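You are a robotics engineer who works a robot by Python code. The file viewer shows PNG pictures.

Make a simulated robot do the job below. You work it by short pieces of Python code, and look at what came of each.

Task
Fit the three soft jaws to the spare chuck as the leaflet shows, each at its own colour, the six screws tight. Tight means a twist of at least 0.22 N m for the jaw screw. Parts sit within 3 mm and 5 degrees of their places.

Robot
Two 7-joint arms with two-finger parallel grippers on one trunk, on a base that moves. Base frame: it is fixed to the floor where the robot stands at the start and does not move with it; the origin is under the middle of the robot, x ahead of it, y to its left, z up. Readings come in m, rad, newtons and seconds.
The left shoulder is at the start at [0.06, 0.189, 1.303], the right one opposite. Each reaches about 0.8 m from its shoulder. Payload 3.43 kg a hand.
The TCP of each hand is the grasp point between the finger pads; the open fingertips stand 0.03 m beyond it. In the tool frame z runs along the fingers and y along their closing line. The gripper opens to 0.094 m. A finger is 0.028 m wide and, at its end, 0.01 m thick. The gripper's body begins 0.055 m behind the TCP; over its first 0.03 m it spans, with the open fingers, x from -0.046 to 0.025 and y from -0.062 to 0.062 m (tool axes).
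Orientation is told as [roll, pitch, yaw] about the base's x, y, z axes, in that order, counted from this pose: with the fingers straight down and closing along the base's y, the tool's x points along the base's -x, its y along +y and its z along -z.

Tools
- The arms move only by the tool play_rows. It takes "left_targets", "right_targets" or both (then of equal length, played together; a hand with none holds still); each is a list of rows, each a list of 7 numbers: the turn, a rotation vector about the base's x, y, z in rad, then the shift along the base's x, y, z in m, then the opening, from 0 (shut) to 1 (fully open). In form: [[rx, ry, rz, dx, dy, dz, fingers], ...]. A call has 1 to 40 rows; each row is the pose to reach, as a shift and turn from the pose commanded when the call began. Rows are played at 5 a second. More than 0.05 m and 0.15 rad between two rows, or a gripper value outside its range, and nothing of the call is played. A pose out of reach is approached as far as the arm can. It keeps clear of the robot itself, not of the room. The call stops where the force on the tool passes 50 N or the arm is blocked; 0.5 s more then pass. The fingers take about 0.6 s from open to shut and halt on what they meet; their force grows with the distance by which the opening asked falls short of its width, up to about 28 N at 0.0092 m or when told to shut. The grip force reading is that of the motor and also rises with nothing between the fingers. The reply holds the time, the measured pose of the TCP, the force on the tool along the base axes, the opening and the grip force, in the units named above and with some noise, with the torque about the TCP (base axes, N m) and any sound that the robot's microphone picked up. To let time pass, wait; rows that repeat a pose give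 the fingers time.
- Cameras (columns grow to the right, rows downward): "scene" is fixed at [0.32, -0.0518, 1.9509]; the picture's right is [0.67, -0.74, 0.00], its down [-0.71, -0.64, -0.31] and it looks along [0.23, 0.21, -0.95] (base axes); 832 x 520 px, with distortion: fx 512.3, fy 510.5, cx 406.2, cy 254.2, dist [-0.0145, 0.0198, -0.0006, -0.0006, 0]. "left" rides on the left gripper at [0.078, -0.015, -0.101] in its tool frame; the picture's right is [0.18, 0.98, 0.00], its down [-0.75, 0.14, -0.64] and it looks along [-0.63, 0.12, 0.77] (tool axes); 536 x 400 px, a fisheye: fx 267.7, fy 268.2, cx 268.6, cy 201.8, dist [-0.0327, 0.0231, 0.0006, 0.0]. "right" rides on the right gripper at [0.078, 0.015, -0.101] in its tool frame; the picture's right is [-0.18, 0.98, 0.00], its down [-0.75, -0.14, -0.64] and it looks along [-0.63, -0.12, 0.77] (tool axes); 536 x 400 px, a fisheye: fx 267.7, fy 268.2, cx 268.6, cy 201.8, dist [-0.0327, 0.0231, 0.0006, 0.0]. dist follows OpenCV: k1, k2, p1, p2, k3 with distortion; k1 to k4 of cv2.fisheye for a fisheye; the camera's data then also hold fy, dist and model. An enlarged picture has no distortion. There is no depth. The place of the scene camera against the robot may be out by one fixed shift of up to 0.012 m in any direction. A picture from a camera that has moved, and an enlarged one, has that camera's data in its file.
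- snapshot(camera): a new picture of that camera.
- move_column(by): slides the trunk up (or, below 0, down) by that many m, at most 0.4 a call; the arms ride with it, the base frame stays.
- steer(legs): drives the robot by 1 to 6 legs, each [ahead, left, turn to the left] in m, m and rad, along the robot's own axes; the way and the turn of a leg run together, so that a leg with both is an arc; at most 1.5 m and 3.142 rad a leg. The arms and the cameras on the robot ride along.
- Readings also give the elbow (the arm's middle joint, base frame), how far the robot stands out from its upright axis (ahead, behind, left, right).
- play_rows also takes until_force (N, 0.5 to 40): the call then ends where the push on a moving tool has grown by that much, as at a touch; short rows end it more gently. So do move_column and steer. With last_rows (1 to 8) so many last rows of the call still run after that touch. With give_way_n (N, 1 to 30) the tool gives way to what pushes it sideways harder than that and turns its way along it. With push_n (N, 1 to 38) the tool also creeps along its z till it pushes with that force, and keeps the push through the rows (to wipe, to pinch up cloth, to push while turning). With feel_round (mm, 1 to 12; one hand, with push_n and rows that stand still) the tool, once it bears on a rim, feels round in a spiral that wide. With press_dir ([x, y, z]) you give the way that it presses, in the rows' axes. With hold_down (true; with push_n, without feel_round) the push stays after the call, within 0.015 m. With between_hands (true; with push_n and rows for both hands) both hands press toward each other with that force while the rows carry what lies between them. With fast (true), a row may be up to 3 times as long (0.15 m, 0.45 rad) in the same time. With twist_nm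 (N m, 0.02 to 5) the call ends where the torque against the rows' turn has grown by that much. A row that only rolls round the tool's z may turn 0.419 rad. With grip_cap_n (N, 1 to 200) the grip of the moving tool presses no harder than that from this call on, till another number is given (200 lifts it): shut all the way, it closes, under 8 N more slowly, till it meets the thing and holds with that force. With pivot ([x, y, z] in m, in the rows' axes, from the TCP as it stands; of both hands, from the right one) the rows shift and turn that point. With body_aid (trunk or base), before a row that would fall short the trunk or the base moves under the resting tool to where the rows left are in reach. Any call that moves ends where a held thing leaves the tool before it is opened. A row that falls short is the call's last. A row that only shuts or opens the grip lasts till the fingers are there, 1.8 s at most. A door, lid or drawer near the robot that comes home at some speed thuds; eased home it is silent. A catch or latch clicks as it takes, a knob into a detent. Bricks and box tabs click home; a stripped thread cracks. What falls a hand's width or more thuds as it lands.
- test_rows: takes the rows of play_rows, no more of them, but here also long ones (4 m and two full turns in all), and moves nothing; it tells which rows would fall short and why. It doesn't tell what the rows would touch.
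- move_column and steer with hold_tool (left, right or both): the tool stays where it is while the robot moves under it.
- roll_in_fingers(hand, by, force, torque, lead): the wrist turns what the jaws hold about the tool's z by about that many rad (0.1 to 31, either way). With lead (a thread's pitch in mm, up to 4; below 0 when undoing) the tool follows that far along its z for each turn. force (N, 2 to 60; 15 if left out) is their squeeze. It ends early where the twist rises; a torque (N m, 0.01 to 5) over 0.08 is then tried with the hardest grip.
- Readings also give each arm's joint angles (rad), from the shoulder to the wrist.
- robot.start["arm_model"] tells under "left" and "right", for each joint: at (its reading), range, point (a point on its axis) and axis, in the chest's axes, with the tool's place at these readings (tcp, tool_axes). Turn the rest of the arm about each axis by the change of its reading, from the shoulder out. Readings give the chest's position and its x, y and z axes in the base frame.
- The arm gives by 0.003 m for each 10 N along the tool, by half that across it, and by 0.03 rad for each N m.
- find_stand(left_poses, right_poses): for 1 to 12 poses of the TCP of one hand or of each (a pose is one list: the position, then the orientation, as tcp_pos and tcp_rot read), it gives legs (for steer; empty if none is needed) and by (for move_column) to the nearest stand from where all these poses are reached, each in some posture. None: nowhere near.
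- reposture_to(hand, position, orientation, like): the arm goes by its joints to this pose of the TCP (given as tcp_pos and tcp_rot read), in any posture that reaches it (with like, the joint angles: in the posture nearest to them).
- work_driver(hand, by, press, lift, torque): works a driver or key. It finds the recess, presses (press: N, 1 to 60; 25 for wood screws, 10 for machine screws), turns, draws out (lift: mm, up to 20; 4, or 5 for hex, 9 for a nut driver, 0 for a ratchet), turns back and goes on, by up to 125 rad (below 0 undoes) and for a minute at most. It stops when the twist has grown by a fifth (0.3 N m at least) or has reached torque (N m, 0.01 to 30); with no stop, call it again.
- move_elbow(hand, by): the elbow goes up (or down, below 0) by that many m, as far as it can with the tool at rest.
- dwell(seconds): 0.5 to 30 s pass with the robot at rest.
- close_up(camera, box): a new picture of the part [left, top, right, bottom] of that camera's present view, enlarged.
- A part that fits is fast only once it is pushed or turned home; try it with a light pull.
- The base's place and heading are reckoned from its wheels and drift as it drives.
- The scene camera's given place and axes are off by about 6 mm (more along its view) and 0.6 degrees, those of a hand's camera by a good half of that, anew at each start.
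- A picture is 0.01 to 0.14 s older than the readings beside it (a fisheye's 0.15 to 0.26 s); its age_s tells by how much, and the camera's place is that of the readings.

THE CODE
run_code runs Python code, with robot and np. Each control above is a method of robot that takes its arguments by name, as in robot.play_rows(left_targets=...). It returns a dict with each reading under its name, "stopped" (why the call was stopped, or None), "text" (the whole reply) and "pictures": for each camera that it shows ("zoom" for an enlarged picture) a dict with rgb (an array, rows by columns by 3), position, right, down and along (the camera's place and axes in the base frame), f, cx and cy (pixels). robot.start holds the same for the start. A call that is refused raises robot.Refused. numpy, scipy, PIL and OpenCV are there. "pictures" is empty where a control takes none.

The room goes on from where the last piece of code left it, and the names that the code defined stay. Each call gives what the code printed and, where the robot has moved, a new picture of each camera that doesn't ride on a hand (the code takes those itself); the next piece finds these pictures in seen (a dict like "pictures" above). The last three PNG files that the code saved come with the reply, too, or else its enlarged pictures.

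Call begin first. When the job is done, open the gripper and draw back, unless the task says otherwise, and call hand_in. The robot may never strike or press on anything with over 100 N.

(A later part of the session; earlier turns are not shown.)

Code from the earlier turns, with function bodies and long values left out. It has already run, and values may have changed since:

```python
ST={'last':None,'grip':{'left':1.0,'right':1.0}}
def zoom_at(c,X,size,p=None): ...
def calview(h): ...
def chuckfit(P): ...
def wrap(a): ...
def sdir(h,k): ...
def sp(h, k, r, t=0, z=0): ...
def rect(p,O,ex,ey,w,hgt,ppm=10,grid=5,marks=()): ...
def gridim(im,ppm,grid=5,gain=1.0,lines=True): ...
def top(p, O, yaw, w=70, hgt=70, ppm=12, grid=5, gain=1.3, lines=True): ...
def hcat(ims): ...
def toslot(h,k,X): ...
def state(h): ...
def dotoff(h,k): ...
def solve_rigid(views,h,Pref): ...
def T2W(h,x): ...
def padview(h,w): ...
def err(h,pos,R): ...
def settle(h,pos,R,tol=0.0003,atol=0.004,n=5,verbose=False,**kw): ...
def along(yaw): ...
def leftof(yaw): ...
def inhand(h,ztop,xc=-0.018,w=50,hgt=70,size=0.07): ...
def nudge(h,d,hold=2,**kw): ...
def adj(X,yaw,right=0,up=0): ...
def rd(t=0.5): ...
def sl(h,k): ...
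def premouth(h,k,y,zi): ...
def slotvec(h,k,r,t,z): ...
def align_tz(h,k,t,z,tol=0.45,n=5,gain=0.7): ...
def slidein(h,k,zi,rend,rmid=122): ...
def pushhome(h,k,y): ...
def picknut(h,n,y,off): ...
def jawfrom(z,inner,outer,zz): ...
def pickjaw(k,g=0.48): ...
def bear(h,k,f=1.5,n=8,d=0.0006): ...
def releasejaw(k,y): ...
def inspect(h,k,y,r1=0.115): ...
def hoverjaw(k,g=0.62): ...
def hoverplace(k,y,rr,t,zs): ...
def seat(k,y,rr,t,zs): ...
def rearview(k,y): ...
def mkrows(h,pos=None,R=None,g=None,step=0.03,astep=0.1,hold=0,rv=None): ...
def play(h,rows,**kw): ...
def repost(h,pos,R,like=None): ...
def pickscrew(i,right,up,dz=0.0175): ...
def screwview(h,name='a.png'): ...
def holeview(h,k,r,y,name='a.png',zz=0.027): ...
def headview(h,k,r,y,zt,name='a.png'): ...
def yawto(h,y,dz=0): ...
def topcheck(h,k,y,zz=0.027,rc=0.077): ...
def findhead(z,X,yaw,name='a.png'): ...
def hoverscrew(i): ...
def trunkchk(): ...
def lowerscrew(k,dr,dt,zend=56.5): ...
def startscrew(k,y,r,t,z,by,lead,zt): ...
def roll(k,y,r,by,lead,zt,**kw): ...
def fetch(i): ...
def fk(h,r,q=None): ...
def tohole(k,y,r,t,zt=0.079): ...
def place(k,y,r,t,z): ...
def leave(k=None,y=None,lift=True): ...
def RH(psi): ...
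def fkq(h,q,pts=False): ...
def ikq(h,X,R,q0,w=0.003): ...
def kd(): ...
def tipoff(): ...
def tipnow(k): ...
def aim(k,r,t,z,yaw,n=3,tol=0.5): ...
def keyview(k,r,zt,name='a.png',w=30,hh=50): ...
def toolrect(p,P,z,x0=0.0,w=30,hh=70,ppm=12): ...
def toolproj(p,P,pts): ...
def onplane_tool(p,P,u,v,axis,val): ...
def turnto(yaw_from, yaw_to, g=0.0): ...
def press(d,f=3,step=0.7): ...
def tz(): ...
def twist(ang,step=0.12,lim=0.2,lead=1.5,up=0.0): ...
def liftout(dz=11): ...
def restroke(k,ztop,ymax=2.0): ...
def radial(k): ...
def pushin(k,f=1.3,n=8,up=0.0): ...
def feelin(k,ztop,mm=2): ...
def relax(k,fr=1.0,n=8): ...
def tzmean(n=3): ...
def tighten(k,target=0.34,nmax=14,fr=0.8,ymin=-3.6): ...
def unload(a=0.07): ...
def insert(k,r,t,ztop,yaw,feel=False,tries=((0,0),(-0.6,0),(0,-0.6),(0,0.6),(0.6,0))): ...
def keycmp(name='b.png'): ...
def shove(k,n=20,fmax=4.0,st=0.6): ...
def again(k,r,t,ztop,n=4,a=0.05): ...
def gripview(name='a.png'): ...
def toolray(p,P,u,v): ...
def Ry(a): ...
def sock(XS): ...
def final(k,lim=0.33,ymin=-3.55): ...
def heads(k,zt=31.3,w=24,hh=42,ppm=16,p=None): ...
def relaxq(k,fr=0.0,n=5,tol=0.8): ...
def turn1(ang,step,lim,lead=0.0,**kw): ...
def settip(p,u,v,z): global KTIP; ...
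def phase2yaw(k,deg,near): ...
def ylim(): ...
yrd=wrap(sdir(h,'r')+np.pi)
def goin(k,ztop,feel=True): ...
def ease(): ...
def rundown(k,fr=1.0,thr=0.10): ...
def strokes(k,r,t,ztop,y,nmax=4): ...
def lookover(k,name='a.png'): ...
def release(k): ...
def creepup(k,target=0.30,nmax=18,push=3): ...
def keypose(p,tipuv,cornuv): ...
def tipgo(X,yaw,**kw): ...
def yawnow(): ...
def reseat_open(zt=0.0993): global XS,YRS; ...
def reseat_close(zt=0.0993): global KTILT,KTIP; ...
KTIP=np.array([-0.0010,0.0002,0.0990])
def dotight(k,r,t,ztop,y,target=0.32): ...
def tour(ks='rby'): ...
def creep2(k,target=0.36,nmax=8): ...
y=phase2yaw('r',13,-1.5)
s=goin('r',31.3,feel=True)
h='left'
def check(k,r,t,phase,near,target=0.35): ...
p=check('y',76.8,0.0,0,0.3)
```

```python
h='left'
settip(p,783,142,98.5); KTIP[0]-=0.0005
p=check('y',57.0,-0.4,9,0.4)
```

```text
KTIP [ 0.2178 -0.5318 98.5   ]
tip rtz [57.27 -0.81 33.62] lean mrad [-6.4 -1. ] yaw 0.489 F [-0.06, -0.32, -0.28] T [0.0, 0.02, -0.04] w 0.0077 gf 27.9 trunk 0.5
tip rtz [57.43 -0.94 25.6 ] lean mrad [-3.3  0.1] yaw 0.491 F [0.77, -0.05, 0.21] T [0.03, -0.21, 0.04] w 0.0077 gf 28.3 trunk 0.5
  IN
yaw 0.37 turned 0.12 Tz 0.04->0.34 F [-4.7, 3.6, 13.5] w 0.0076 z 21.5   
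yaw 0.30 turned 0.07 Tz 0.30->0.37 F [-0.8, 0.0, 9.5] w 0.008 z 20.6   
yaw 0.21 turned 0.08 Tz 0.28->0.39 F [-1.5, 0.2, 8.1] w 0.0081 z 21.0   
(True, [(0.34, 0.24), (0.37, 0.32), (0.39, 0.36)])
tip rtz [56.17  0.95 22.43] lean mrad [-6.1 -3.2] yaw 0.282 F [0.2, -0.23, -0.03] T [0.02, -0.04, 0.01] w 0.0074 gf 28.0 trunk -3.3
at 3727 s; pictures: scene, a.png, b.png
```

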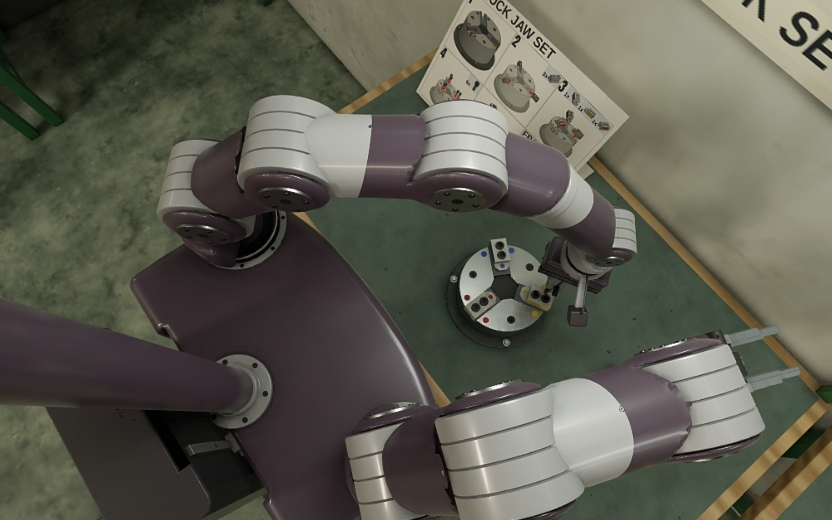

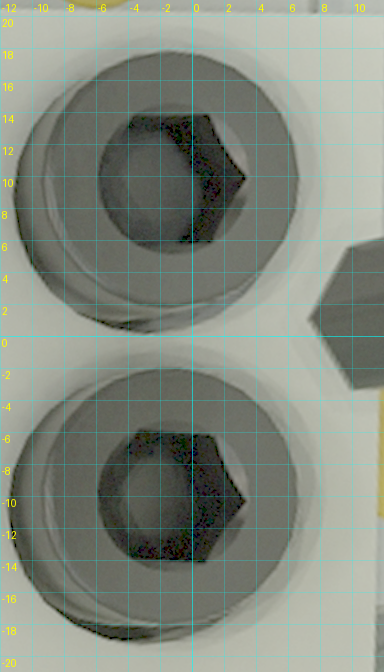

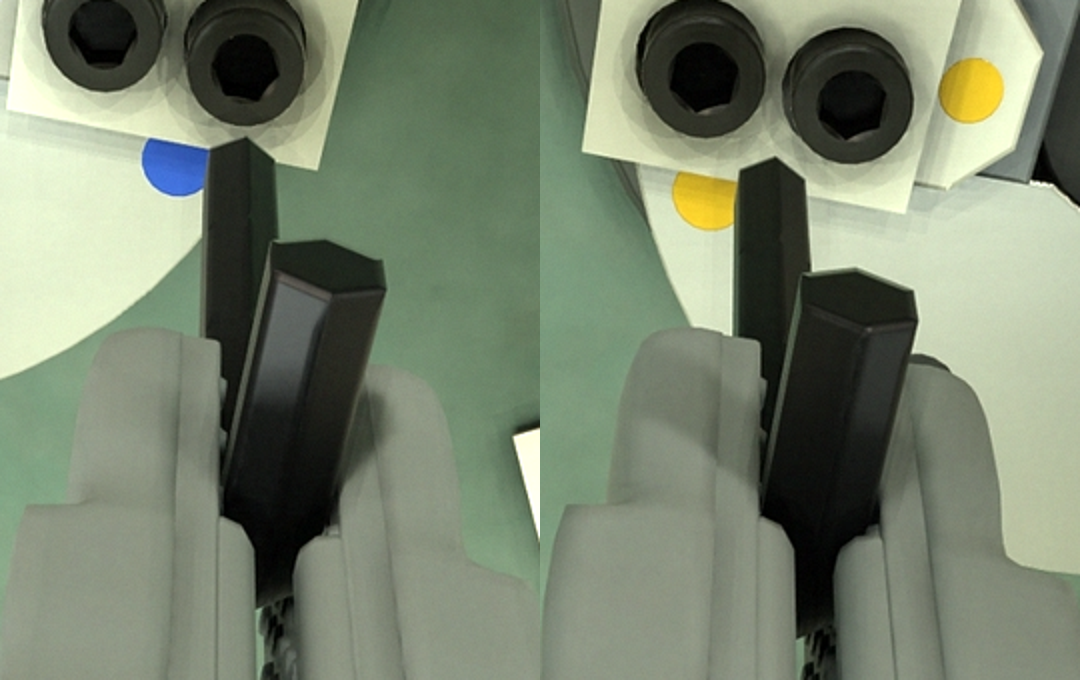

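```python
h='left'
settip(p,775,156,98.5); KTIP[0]-=0.0005
p=check('b',76.8,0.0,5,-0.6)
```

```text
KTIP [-1.6321 -1.1566 98.5   ]
tip rtz [77.1   0.2  34.54] lean mrad [-1.9  0.5] yaw -0.628 F [0.1, 0.41, -0.49] T [0.01, -0.02, -0.02] w 0.0074 gf 27.9 trunk -1.3
tip rtz [77.26  0.73 31.31] lean mrad [-1.6  0.8] yaw -0.627 F [-0.18, 0.21, -0.22] T [0.0, 0.04, -0.02] w 0.0074 gf 27.6 trunk -1.3
tip rtz [76.81  0.73 25.22] lean mrad [ 0.6 -4.5] yaw -0.627 F [-0.34, -1.53, 3.01] T [-0.23, 0.08, -0.01] w 0.0074 gf 28.0 trunk -1.2
  IN
yaw -0.75 turned 0.12 Tz -0.01->0.26 F [-1.5, 0.0, 11.0] w 0.0075 z 22.1   
yaw -0.83 turned 0.08 Tz 0.20->0.39 F [-2.4, 0.0, 11.6] w 0.0079 z 22.1   
(True, [(0.26, 0.21), (0.39, 0.34)])
tip rtz [76.15  1.   25.04] lean mrad [ 1.6 -1.8] yaw -0.764 F [-0.1, -0.4, 3.07] T [-0.09, 0.0, 0.01] w 0.0074 gf 27.6 trunk -1.2
at 3774 s; pictures: scene, a.png, b.png
```

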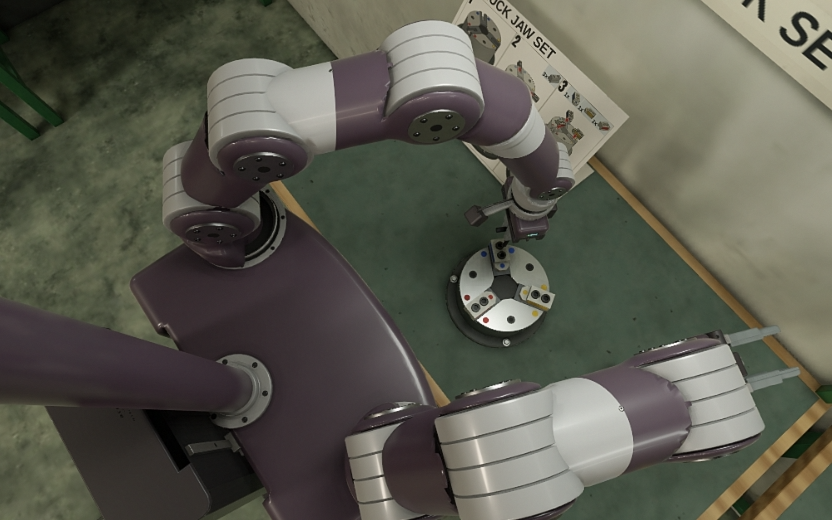

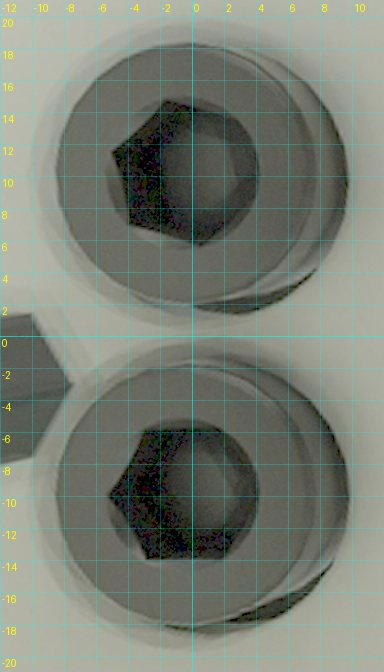

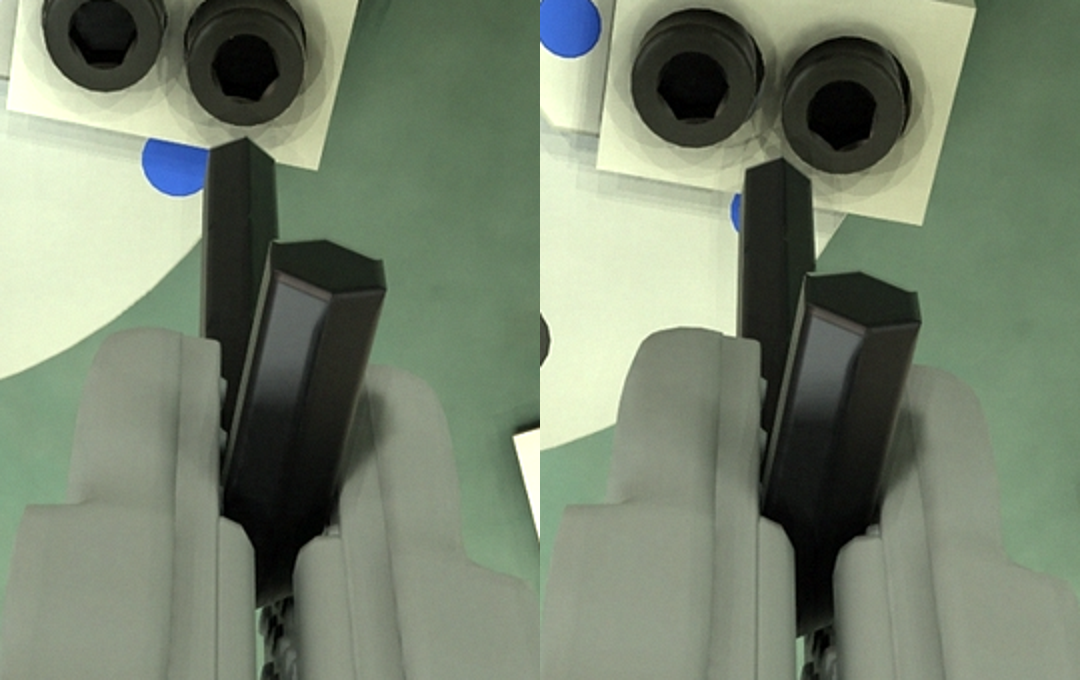

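```python
h='left'
settip(p,782,158,98.5); KTIP[0]-=0.0005
p=check('b',56.8,0.3,44,-0.9,target=0.37)
```

```text
KTIP [-1.7231 -0.2867 98.5   ]
tip rtz [57.48 -0.22 34.13] lean mrad [-2.6  1.3] yaw -0.998 F [-0.1, -0.16, -0.19] T [0.02, -0.02, -0.03] w 0.0074 gf 28.3 trunk -1.3
tip rtz [56.    0.19 24.75] lean mrad [-1.   0.4] yaw -0.999 F [0.81, -0.02, 0.34] T [-0.07, -0.1, -0.01] w 0.0074 gf 28.3 trunk -1.3
  IN
yaw -1.12 turned 0.12 Tz -0.01->0.34 F [0.0, -0.4, 10.3] w 0.0075 z 21.5   
yaw -1.20 turned 0.08 Tz 0.25->0.46 F [-0.7, -2.2, -4.0] w 0.0079 z 21.9   
(True, [(0.34, 0.28), (0.46, 0.37)])
tip rtz [57.25  0.73 25.23] lean mrad [-2.7  2.1] yaw -1.128 F [0.6, 0.19, 6.57] T [-0.02, -0.03, 0.02] w 0.0075 gf 27.9 trunk -0.8
at 3814 s; pictures: scene, a.png, b.png
```

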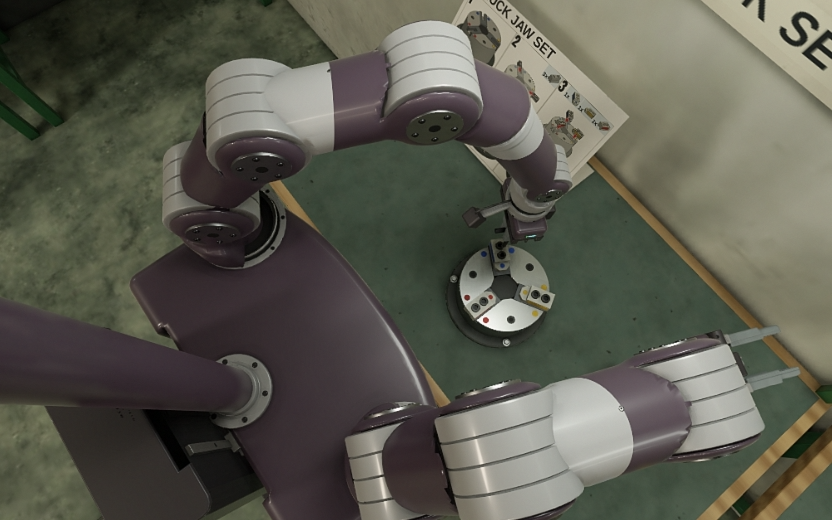

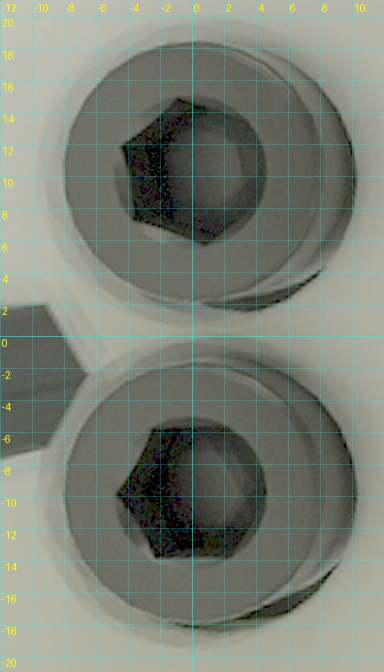

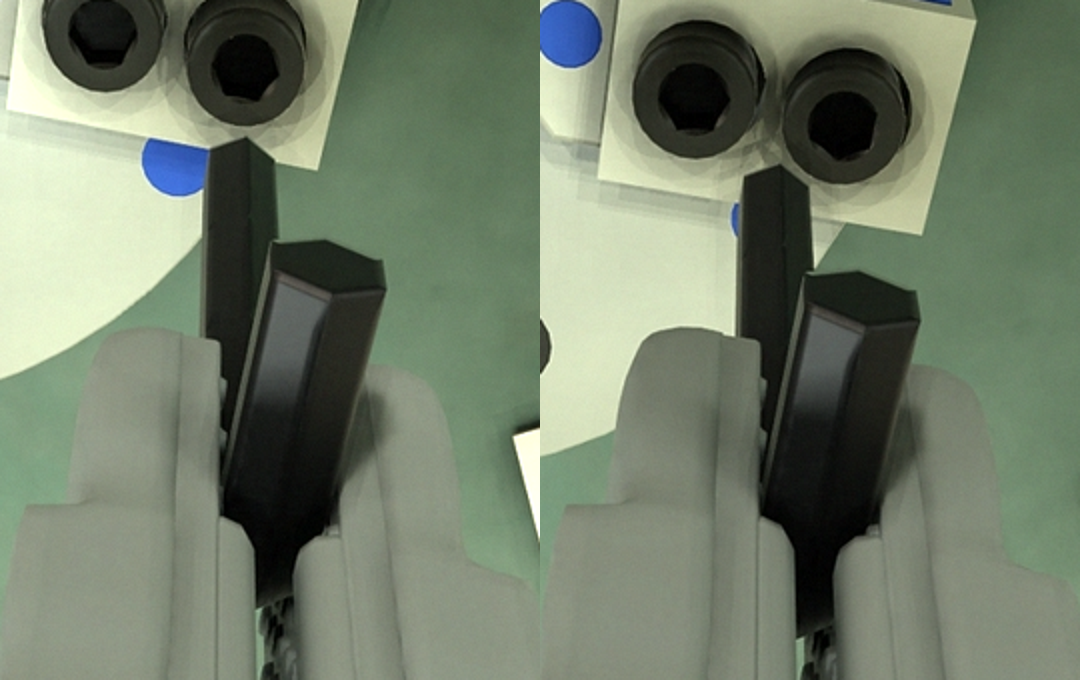

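```python
h='left'
settip(p,780,164,98.5); KTIP[0]-=0.0005
p=check('r',56.8,-0.1,11,-1.5,target=0.37)
```

```text
KTIP [-2.4921 -0.3859 98.5   ]
tip rtz [55.85 -0.01 33.94] lean mrad [-1.  -0.9] yaw -1.573 F [0.35, 0.01, -0.29] T [0.0, -0.01, 0.0] w 0.0075 gf 28.0 trunk -2.0
tip rtz [54.44 -0.56 31.1 ] lean mrad [ 1.7 -1.5] yaw -1.572 F [0.55, 0.2, 2.15] T [0.09, -0.06, 0.0] w 0.0075 gf 28.4 trunk -1.9
tip rtz [55.95  1.02 30.24] lean mrad [1.6 3.2] yaw -1.570 F [1.02, 0.58, 3.4] T [0.0, 0.01, -0.02] w 0.0075 gf 27.8 trunk -1.9
  feel: None [-0.0004, -0.0017, -0.0002] 3858.9
tip rtz [55.17 -0.86 30.45] lean mrad [5.9 3.7] yaw -1.581 F [0.94, 0.3, 3.12] T [0.06, 0.0, 0.01] w 0.0075 gf 27.5 trunk -1.9
  not in
at 3869 s; pictures: scene, a.png, b.png
```

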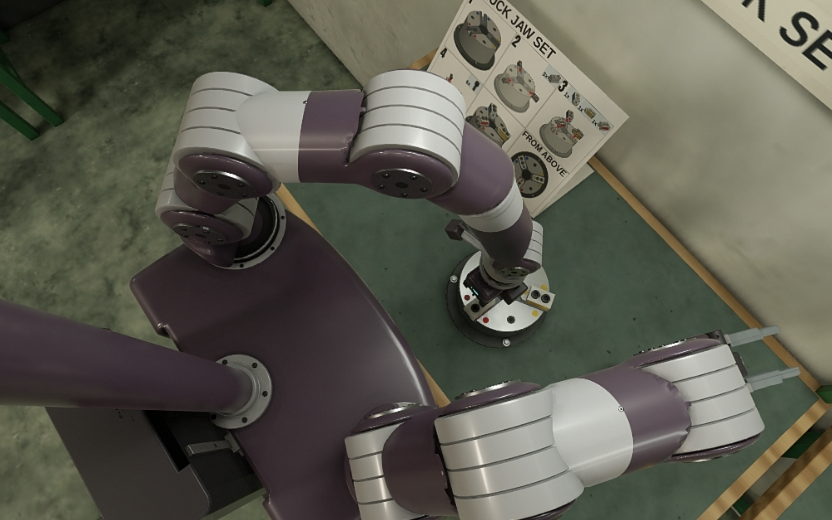

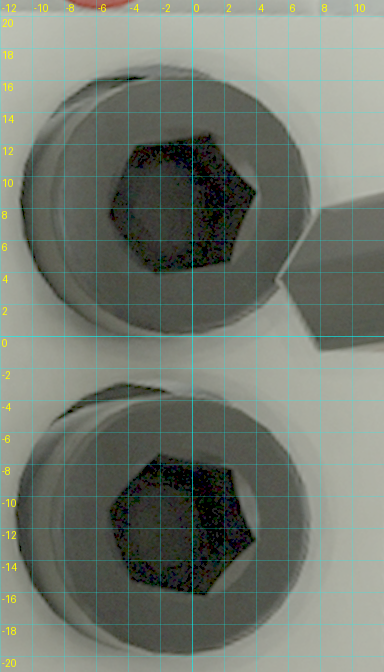

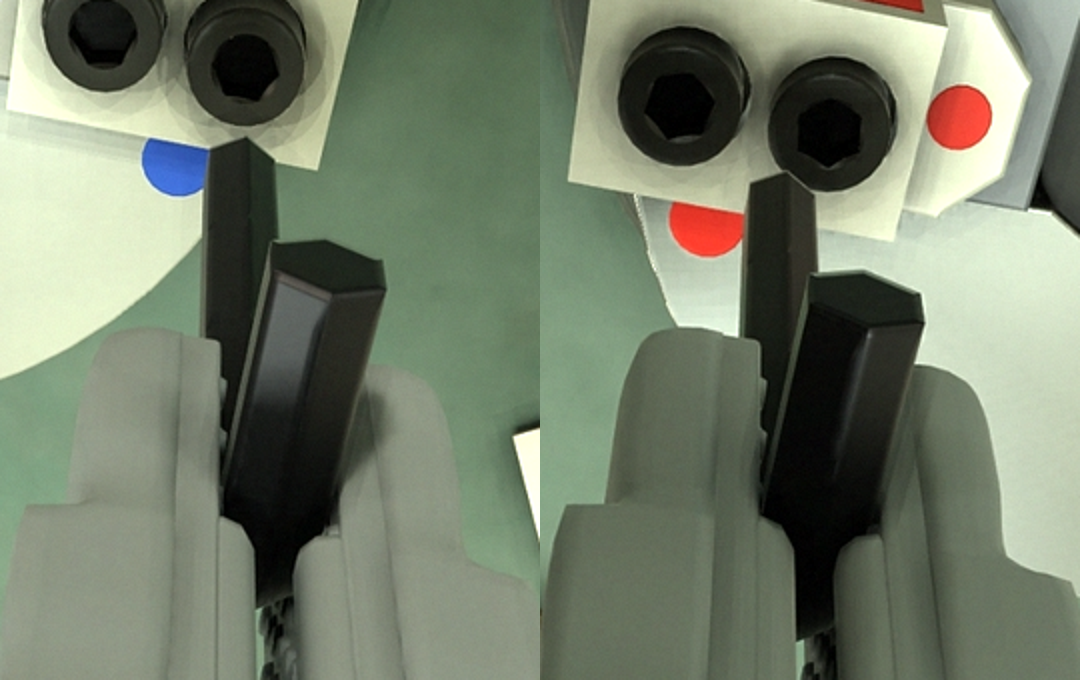

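```python
h='left'
settip(p,786,172,98.5); KTIP[0]-=0.0005
y=phase2yaw('r',9,-1.5); print(y)
turnto(yawnow(),y)
aim('r',58.6,0.1,34.0,y)
p=keyview('r',57,31.3,'a.png',26,30)
```

```text
KTIP [-3.3359  0.5081 98.5   ]
-1.6044200064147889
tip rtz [58.59  0.54 36.13] lean mrad [5.2 4.6] yaw -1.604 F [-0.13, -0.12, -0.3] T [0.0, 0.02, -0.02] w 0.0075 gf 28.1 trunk -2.0
at 3883 s; pictures: scene, a.png
```

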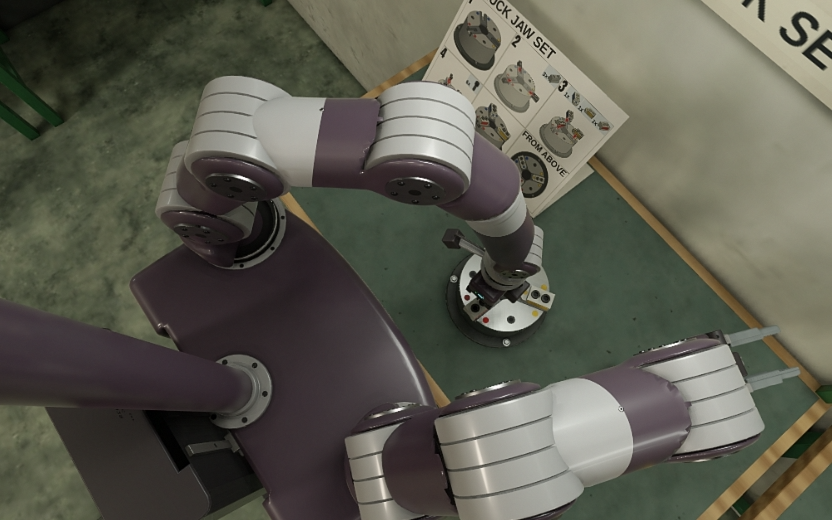

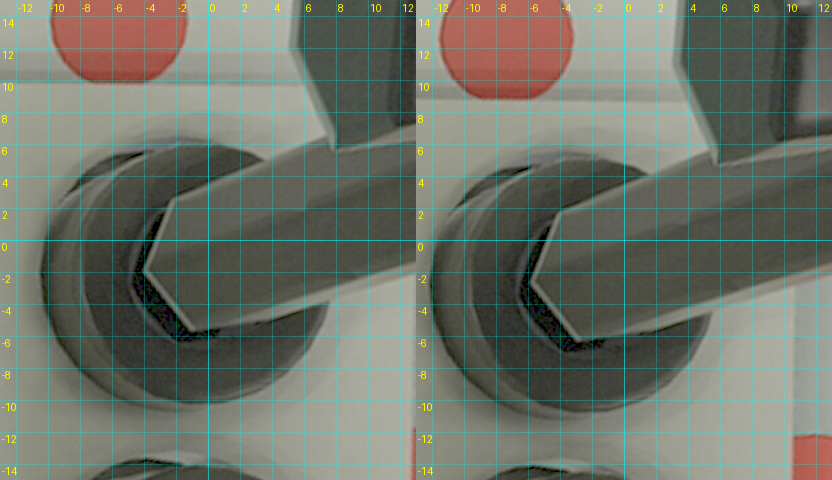

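```python
h='left'
play(h,[[0,0,0,*slotvec(h,'r',0,-0.8,-0.5),0.0]]*3)
s=goin('r',31.3,feel=True)
if s is not None:
    relaxq('r')
    print(creep2('r',0.38,nmax=9))
    YRI=release('r')
    p=lookover('r'); print(ST['last']['time'])
else:
    play(h,[[0,0,0,0,0,0.003,0.0]]*3); p=keyview('r',57,31.3,'a.png',26,30)
```

```text
tip rtz [58.24  1.1  30.27] lean mrad [6.4 6.5] yaw -1.605 F [0.86, 0.39, 2.14] T [0.05, -0.05, 0.0] w 0.0076 gf 28.2 trunk -1.9
tip rtz [58.55  0.72 30.43] lean mrad [9.  4.6] yaw -1.606 F [0.73, -0.25, 3.02] T [0.04, 0.02, -0.02] w 0.0076 gf 27.9 trunk -1.9
  feel: stopped in row 3 (left hand): it sank and bears again, or is held from two sides; the commanded pose is now the measured one [-0.001, -0.0005, -0.0059] 3904.4
tip rtz [59.39  0.33 23.32] lean mrad [12.6  0.9] yaw -1.598 F [-0.88, 0.28, -0.53] T [0.09, 0.05, -0.01] w 0.0076 gf 28.2 trunk -1.0
  IN by feel
yaw -1.72 turned 0.12 Tz -0.03->0.28 F [0.2, -2.2, -5.3] w 0.0076 z 20.9   
yaw -1.80 turned 0.08 Tz 0.24->0.47 F [-1.6, -3.1, -4.7] w 0.0082 z 21.0   
(True, [(0.28, 0.23), (0.47, 0.33)])
tip rtz [58.95 -0.38 23.74] lean mrad [14.4  0.4] yaw -1.731 F [-0.23, 0.2, 6.21] T [0.19, -0.12, 0.06] w 0.008 gf 27.5 trunk -1.6
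3927.0
at 3929 s; pictures: scene, a.png, b.png
```

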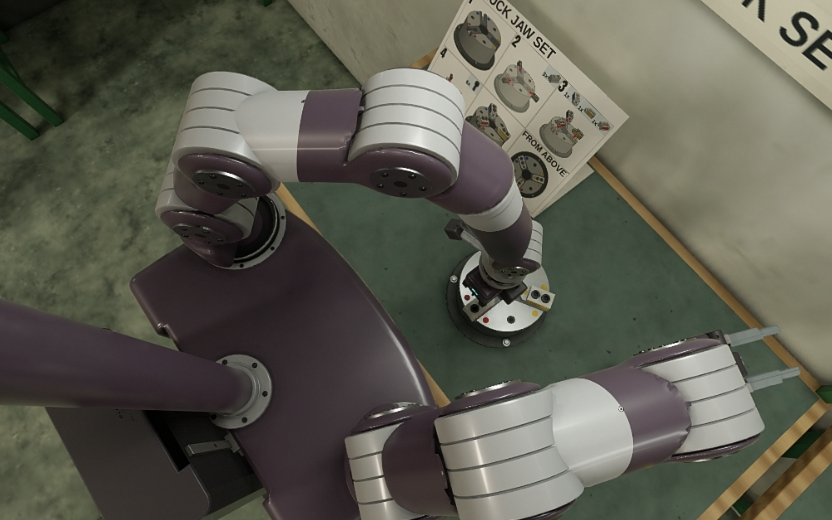

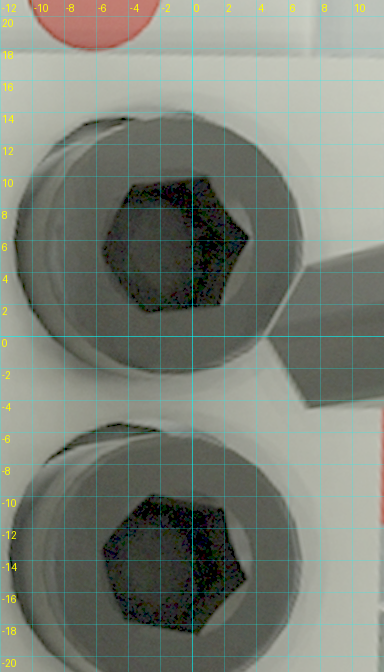

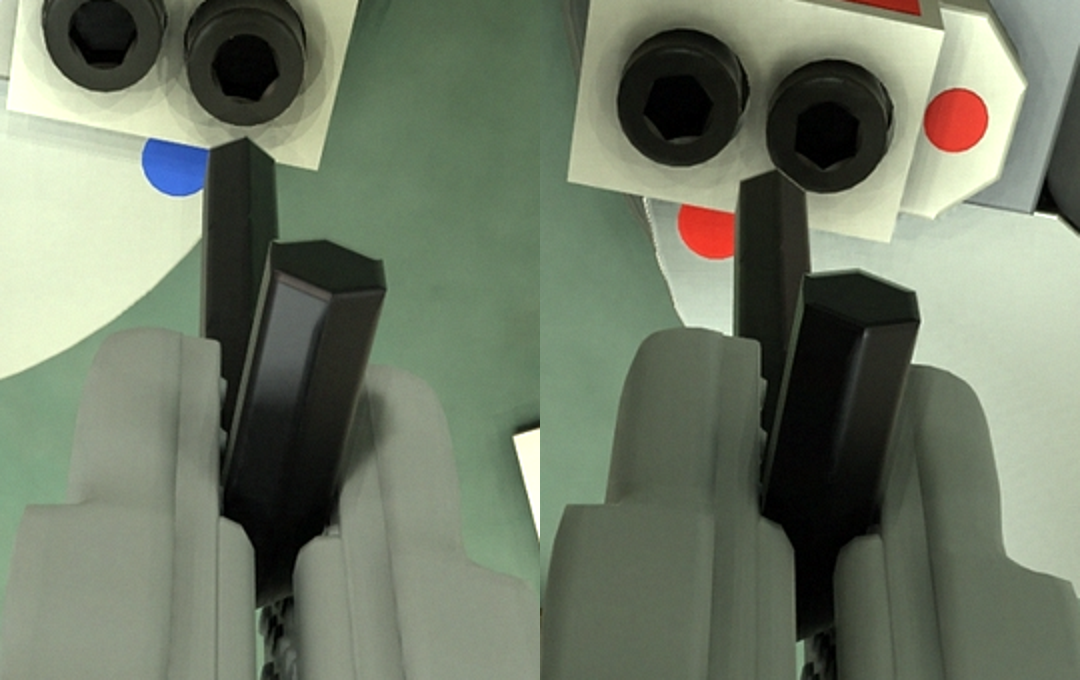

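```python
h='left'
settip(p,778,168,98.5); KTIP[0]-=0.0005
y=phase2yaw('r',-12,-1.9); print(y)
turnto(yawnow(),y)
aim('r',81.2,0.3,34.0,y)
p=keyview('r',81,31.3,'a.png',26,30)
```

```text
KTIP [-3.0211 -0.5312 98.5   ]
-1.9709391493335982
tip rtz [81.33  0.03 35.3 ] lean mrad [-1.5 -2.4] yaw -1.971 F [-0.05, 0.05, -0.37] T [0.01, 0.0, 0.01] w 0.008 gf 28.4 trunk 0.0
at 3939 s; pictures: scene, a.png
```

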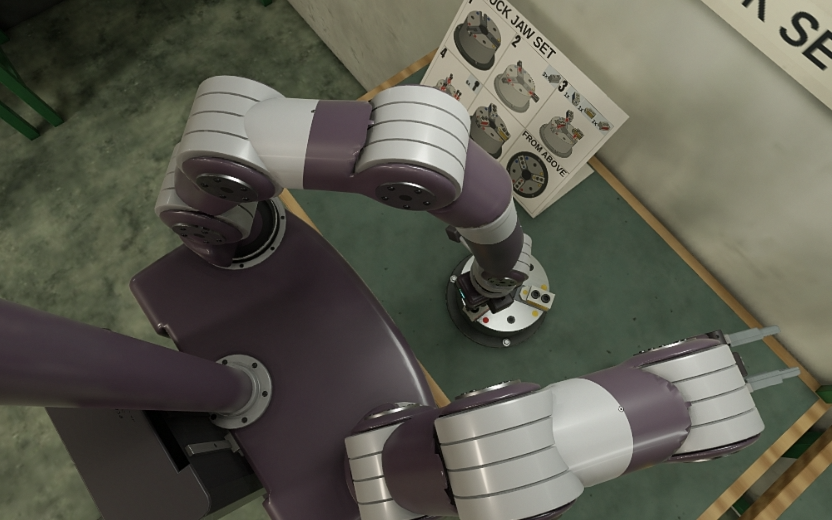

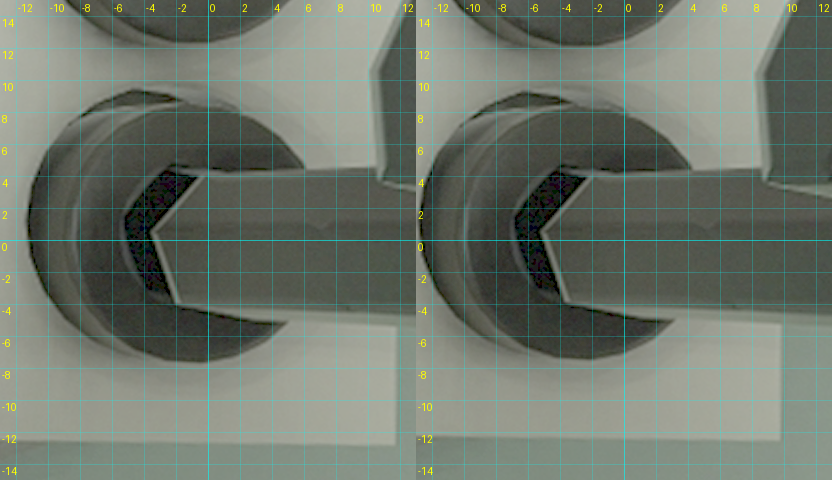

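```python
h='left'
play(h,[[0,0,0,*slotvec(h,'r',-0.7,0.1,-0.5),0.0]]*3)
s=goin('r',31.3,feel=True)
if s is not None:
    relaxq('r')
    for i in range(4):
        r=turn1(-0.33,0.055,1.0,push_n=3); rd(0.5); relaxq('r',n=2)
    play('left',[[0,0,-0.02,0,0,0,0.0]]+[[0,0,-0.04,0,0,0,0.0]]*2); rd(0.5)
    YRO=release('r')
    tipgo(sp(h,'r',0.067,0,0.058),yawnow(),step=0.005); turnto(yawnow(),yrd-np.pi/2); tipgo(sp(h,'r',0.067,0,0.062),yrd-np.pi/2,step=0.005,hold=3); rd(0.5)
    ims=[];ts=[]
    for i in range(3):
        im,p=heads('r',31.3,24,50); ims.append(im); ts.append(ST['last']['time'])
        if i<2: rd(30)
    print(ts); hcat(ims).save('a.png'); p=gripview('b.png')
else:
    play(h,[[0,0,0,0,0,0.003,0.0]]*3); p=keyview('r',81,31.3,'a.png',26,30)
```

```text
tip rtz [80.74  0.5  23.57] lean mrad [-3.5  0.9] yaw -1.972 F [-0.54, 0.83, -0.4] T [0.11, 0.03, -0.08] w 0.008 gf 27.8 trunk 0.0
  IN
yaw -1.65 turned -0.32 Tz -0.08->-0.32 F [-5.6, -3.0, -7.1] w 0.0078 z 20.6   
yaw -1.31 turned -0.33 Tz -0.24->-0.12 F [1.5, -1.2, -14.3] w 0.0077 z 21.3   
yaw -0.98 turned -0.33 Tz -0.03->0.03 F [2.2, -0.5, 1.6] w 0.0077 z 20.9   
yaw -0.66 turned -0.33 Tz -0.01->-0.04 F [1.2, 0.4, 7.1] w 0.0077 z 21.4   
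tip rtz [78.7  -1.58 23.92] lean mrad [11.  -4.4] yaw -0.692 F [0.64, 0.66, 8.88] T [0.05, -0.08, 0.0] w 0.0076 gf 27.6 trunk 0.4
[3985.4, 4016.7, 4047.9]
at 4050 s; pictures: scene, a.png, b.png
```

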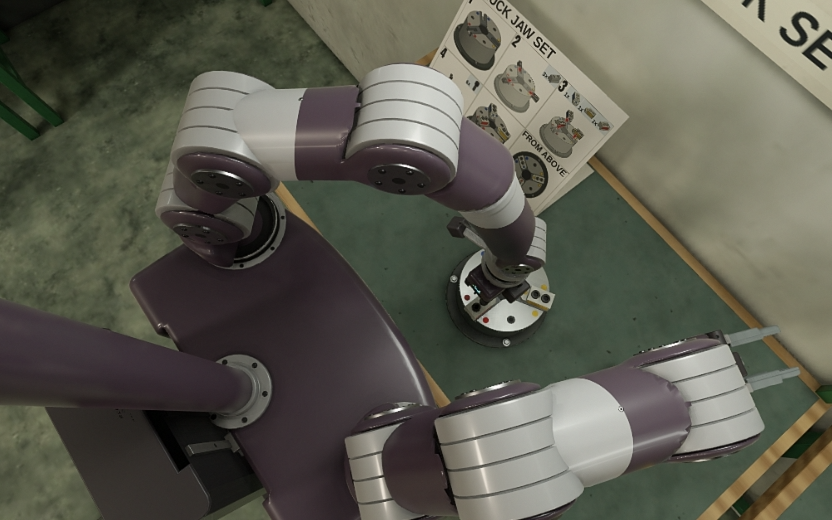

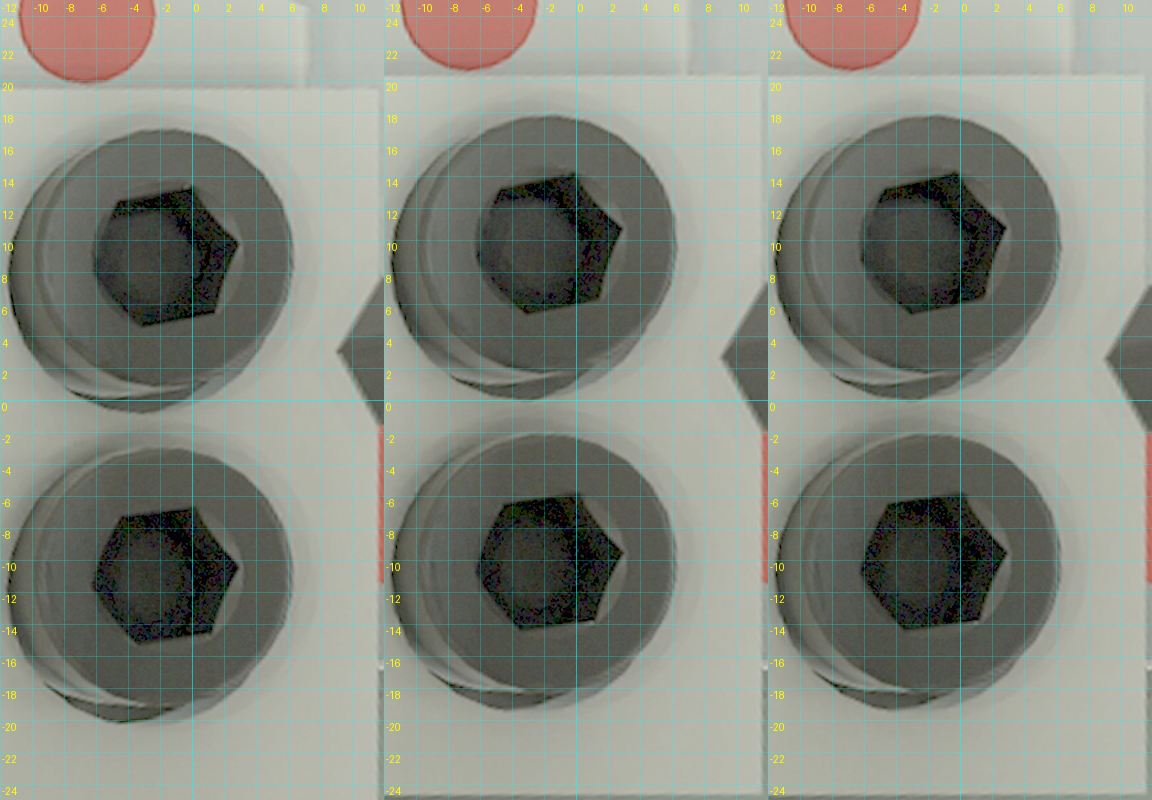

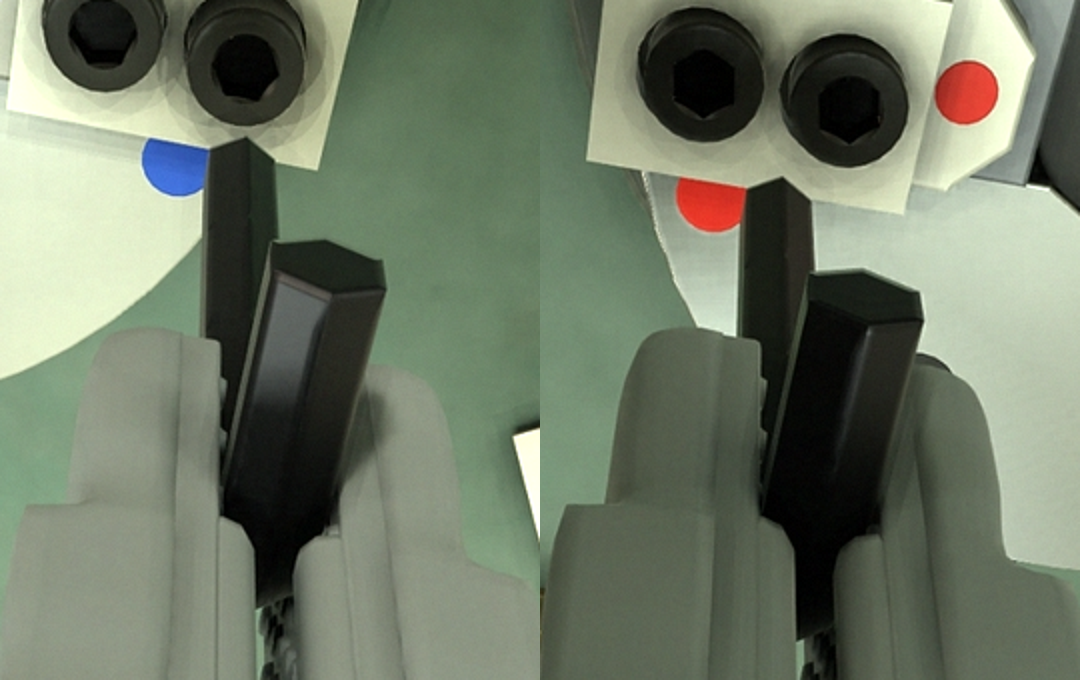

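```python
h='left'
settip(p,782,177,98.5); KTIP[0]-=0.0005
y=phase2yaw('r',8,-0.6); print(y)
turnto(yawnow(),y)
aim('r',76.8,0.2,34.0,y)
p=keyview('r',77,31.3,'a.png',26,30)
```

```text
KTIP [-4.0335  0.1494 98.5   ]
-0.5746757477381343
tip rtz [76.06 -0.3  34.98] lean mrad [-4.3 -3. ] yaw -0.583 F [-0.42, 0.18, -0.17] T [0.04, -0.01, -0.02] w 0.0076 gf 27.8 trunk -1.0
at 4065 s; pictures: scene, a.png
```

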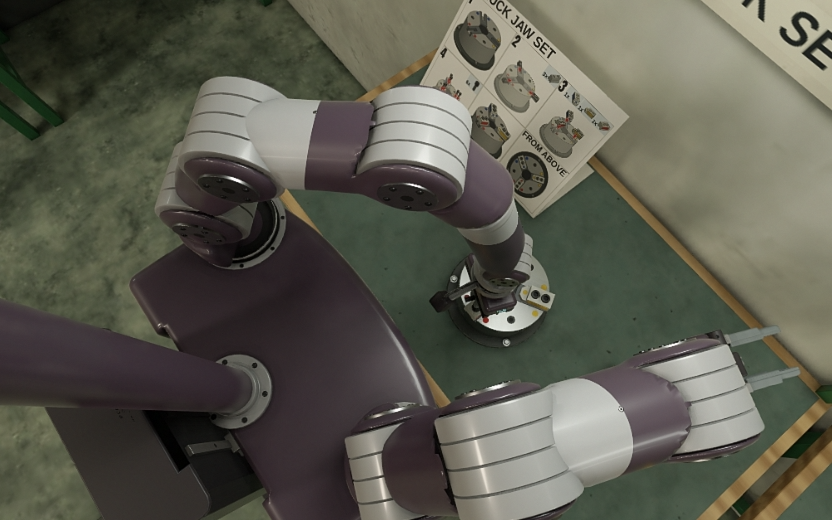

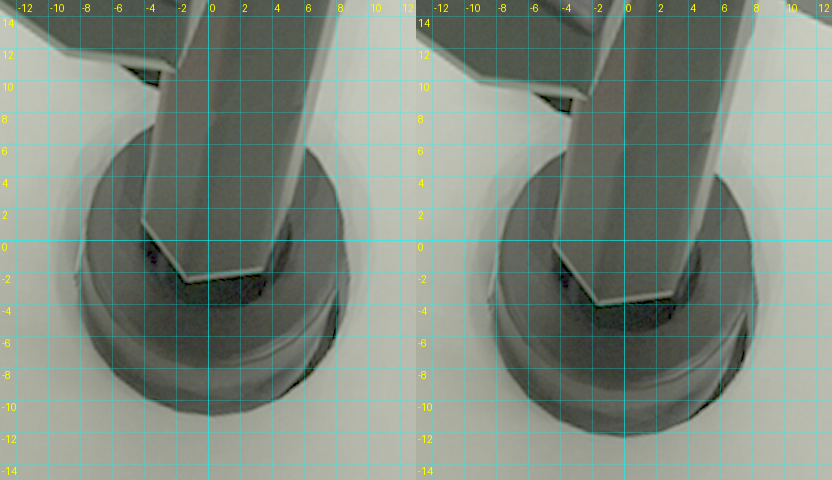

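```python
h='left'
s=goin('r',31.3,feel=True)
if s is not None:
    relaxq('r'); y0=yawnow(); hist=[]
    for st in (0.3,0.25,0.2,0.15,0.12,0.1,0.08,0.06,0.06,0.06):
        r=turn1(st,0.05,1.0,push_n=3); t1=tz(); rd(0.5); t=tzmean(2); hist.append((round(np.degrees(y0-yawnow())),t1,round(t,2)))
        if (t>=0.31 and y0-yawnow()>1.1): break
        Fr,Ft=radial('r')
        if np.hypot(Fr,Ft)>2.5: relaxq('r',0.0,n=2)
    print(hist)
    YRO=release('r')
    p=lookover('r'); print(ST['last']['time'])
else:
    play(h,[[0,0,0,0,0,0.003,0.0]]*3); p=keyview('r',77,31.3,'a.png',26,30)
```

```text
tip rtz [76.87  0.27 23.61] lean mrad [-3.4 -2.2] yaw -0.581 F [1.09, -0.18, -0.19] T [-0.07, -0.06, -0.02] w 0.0076 gf 27.9 trunk -1.0
  IN
yaw -0.87 turned 0.29 Tz 0.03->0.09 F [2.4, 0.2, 3.2] w 0.0076 z 21.6   
yaw -1.12 turned 0.25 Tz 0.06->0.06 F [0.9, 1.8, 11.0] w 0.0076 z 20.5   
yaw -1.32 turned 0.19 Tz 0.07->0.16 F [1.3, -0.7, 4.7] w 0.0077 z 22.2   
yaw -1.47 turned 0.15 Tz 0.11->0.24 F [1.1, -0.6, 4.3] w 0.0077 z 22.3   
yaw -1.59 turned 0.12 Tz 0.23->0.27 F [-1.1, -4.3, -13.9] w 0.0077 z 21.0   
yaw -1.69 turned 0.09 Tz 0.27->0.35 F [-1.5, -2.5, 10.0] w 0.0078 z 21.0   
[(17, 0.09, 0.07), (31, 0.06, 0.06), (42, 0.16, 0.11), (51, 0.24, 0.24), (58, 0.27, 0.27), (64, 0.35, 0.32)]
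tip rtz [75.48 -1.7  22.8 ] lean mrad [-9.8 -4.9] yaw -1.626 F [0.19, 0.01, 11.44] T [0.09, 0.17, 0.0] w 0.0075 gf 27.9 trunk -1.0
4115.3
at 4117 s; pictures: scene, a.png, b.png
```

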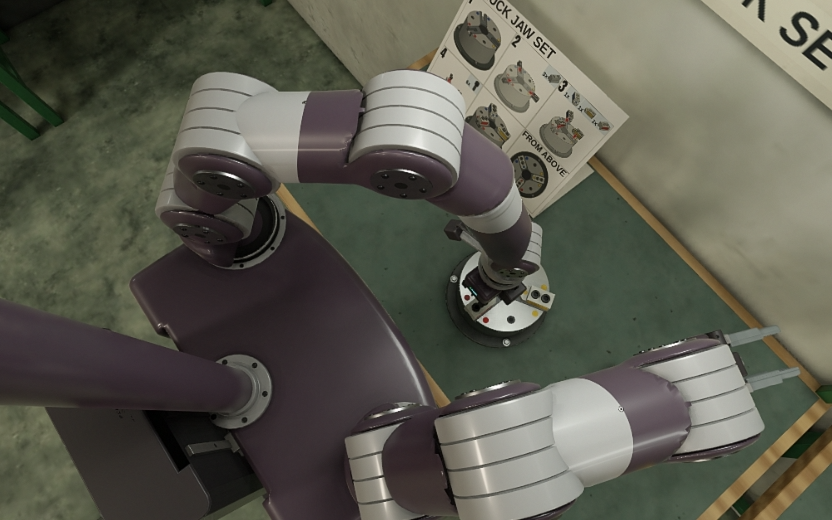

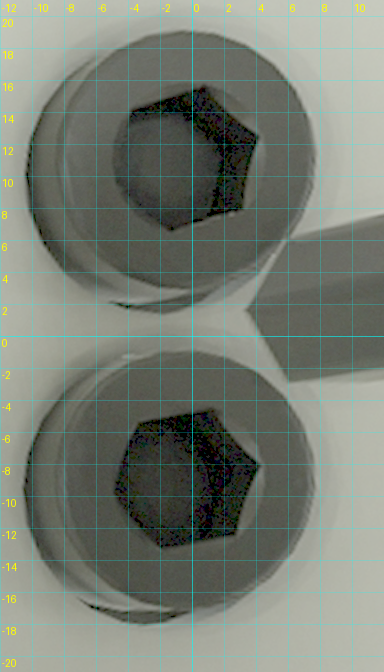

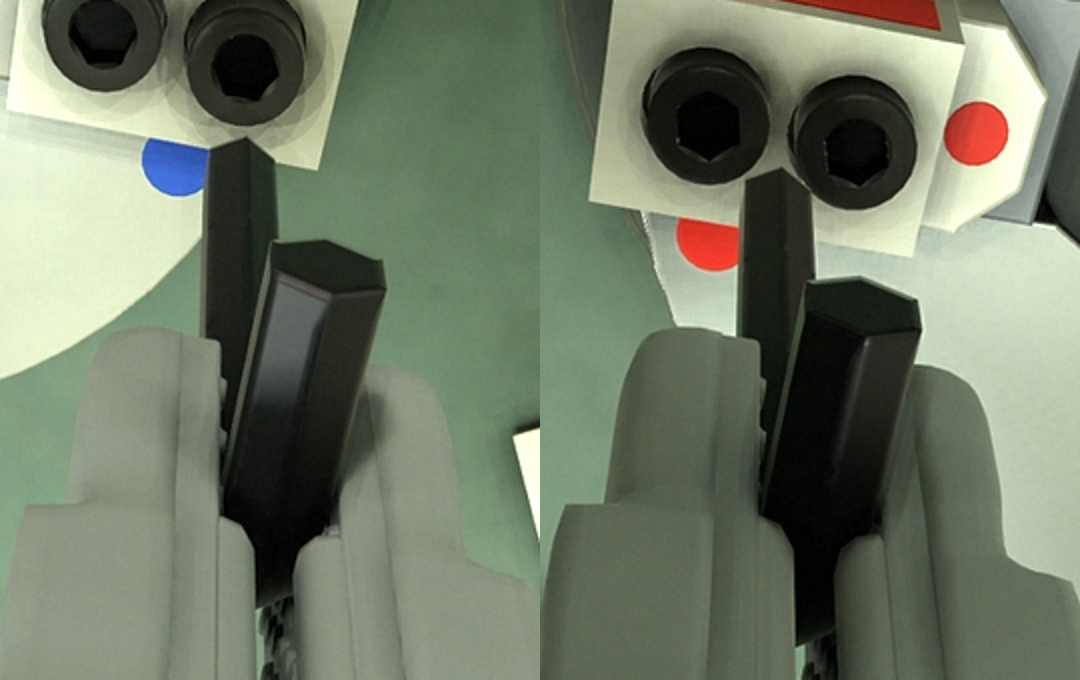

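```python
h='left'
settip(p,782,167,98.0); KTIP[0]-=0.0005
y=phase2yaw('r',17,-1.5); print(y)
turnto(yawnow(),y)
aim('r',56.4,0.0,34.0,y)
p=keyview('r',57,31.3,'a.png',26,30)
```

```text
KTIP [-2.6134 -0.1221 98.    ]
-1.4647936662552425
tip rtz [56.28 -0.37 34.1 ] lean mrad [ 0.2 -3.8] yaw -1.456 F [0.05, -0.2, 0.12] T [-0.02, 0.0, 0.0] w 0.0075 gf 27.7 trunk -0.5
at 4128 s; pictures: scene, a.png
```

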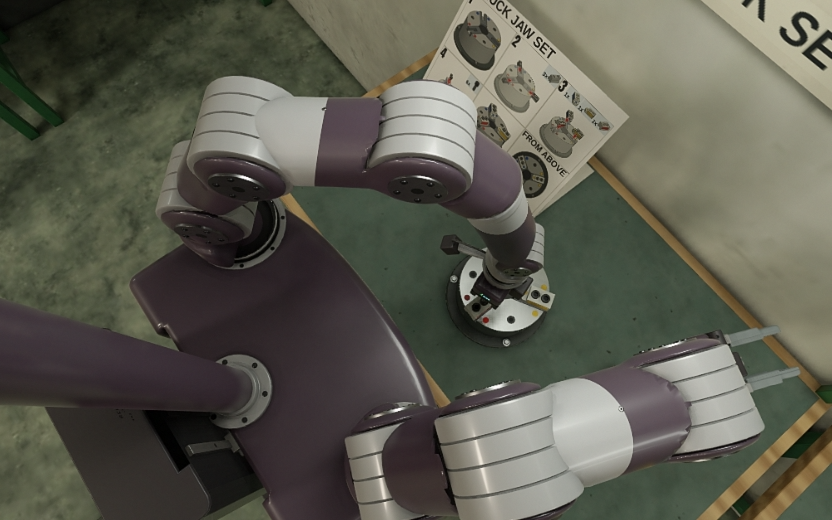

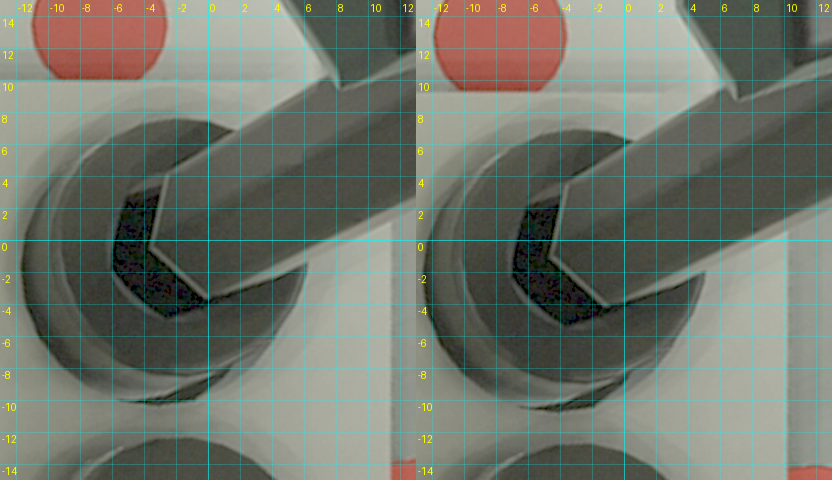

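```python
h='left'
play(h,[[0,0,0,*slotvec(h,'r',0.6,1.1,-0.3),0.0]]*3)
s=goin('r',31.3,feel=True)
if s is not None:
    relaxq('r')
    print(creep2('r',0.385,nmax=7))
    YRI=release('r')
    tour('rby'); print(ST['last']['time']); p=gripview('b.png')
else:
    play(h,[[0,0,0,0,0,0.003,0.0]]*3); p=keyview('r',57,31.3,'a.png',26,30)
```

```text
tip rtz [56.65  0.07 30.04] lean mrad [ 1.9 -6.2] yaw -1.456 F [0.33, 0.53, -0.09] T [0.01, -0.03, 0.0] w 0.0075 gf 27.6 trunk -0.5
tip rtz [56.79 -0.61 23.63] lean mrad [ 6.2 -5.8] yaw -1.460 F [0.54, -0.56, 5.97] T [0.07, -0.13, -0.04] w 0.0075 gf 28.4 trunk -0.4
  IN
yaw -1.58 turned 0.12 Tz -0.04->0.31 F [2.8, -0.4, -2.5] w 0.0078 z 19.7   
yaw -1.66 turned 0.07 Tz 0.25->0.31 F [1.0, -5.3, -13.3] w 0.008 z 19.8   
yaw -1.74 turned 0.08 Tz 0.37->0.41 F [0.3, -2.4, 10.0] w 0.0079 z 19.4   
(True, [(0.31, 0.26), (0.31, 0.32), (0.41, 0.38)])
tip rtz [56.64  0.07 23.11] lean mrad [ 1.9 -1.3] yaw -1.672 F [0.7, -0.31, 9.02] T [0.03, 0.07, 0.06] w 0.0078 gf 27.9 trunk -0.2
LIFT STOP stopped in row 5 (left hand): the force on the tool changed by as much as was asked; the commanded pose now lies on the row's line, as far along as the tool got
4191.9
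at 4194 s; pictures: scene, a.png, b.png
```

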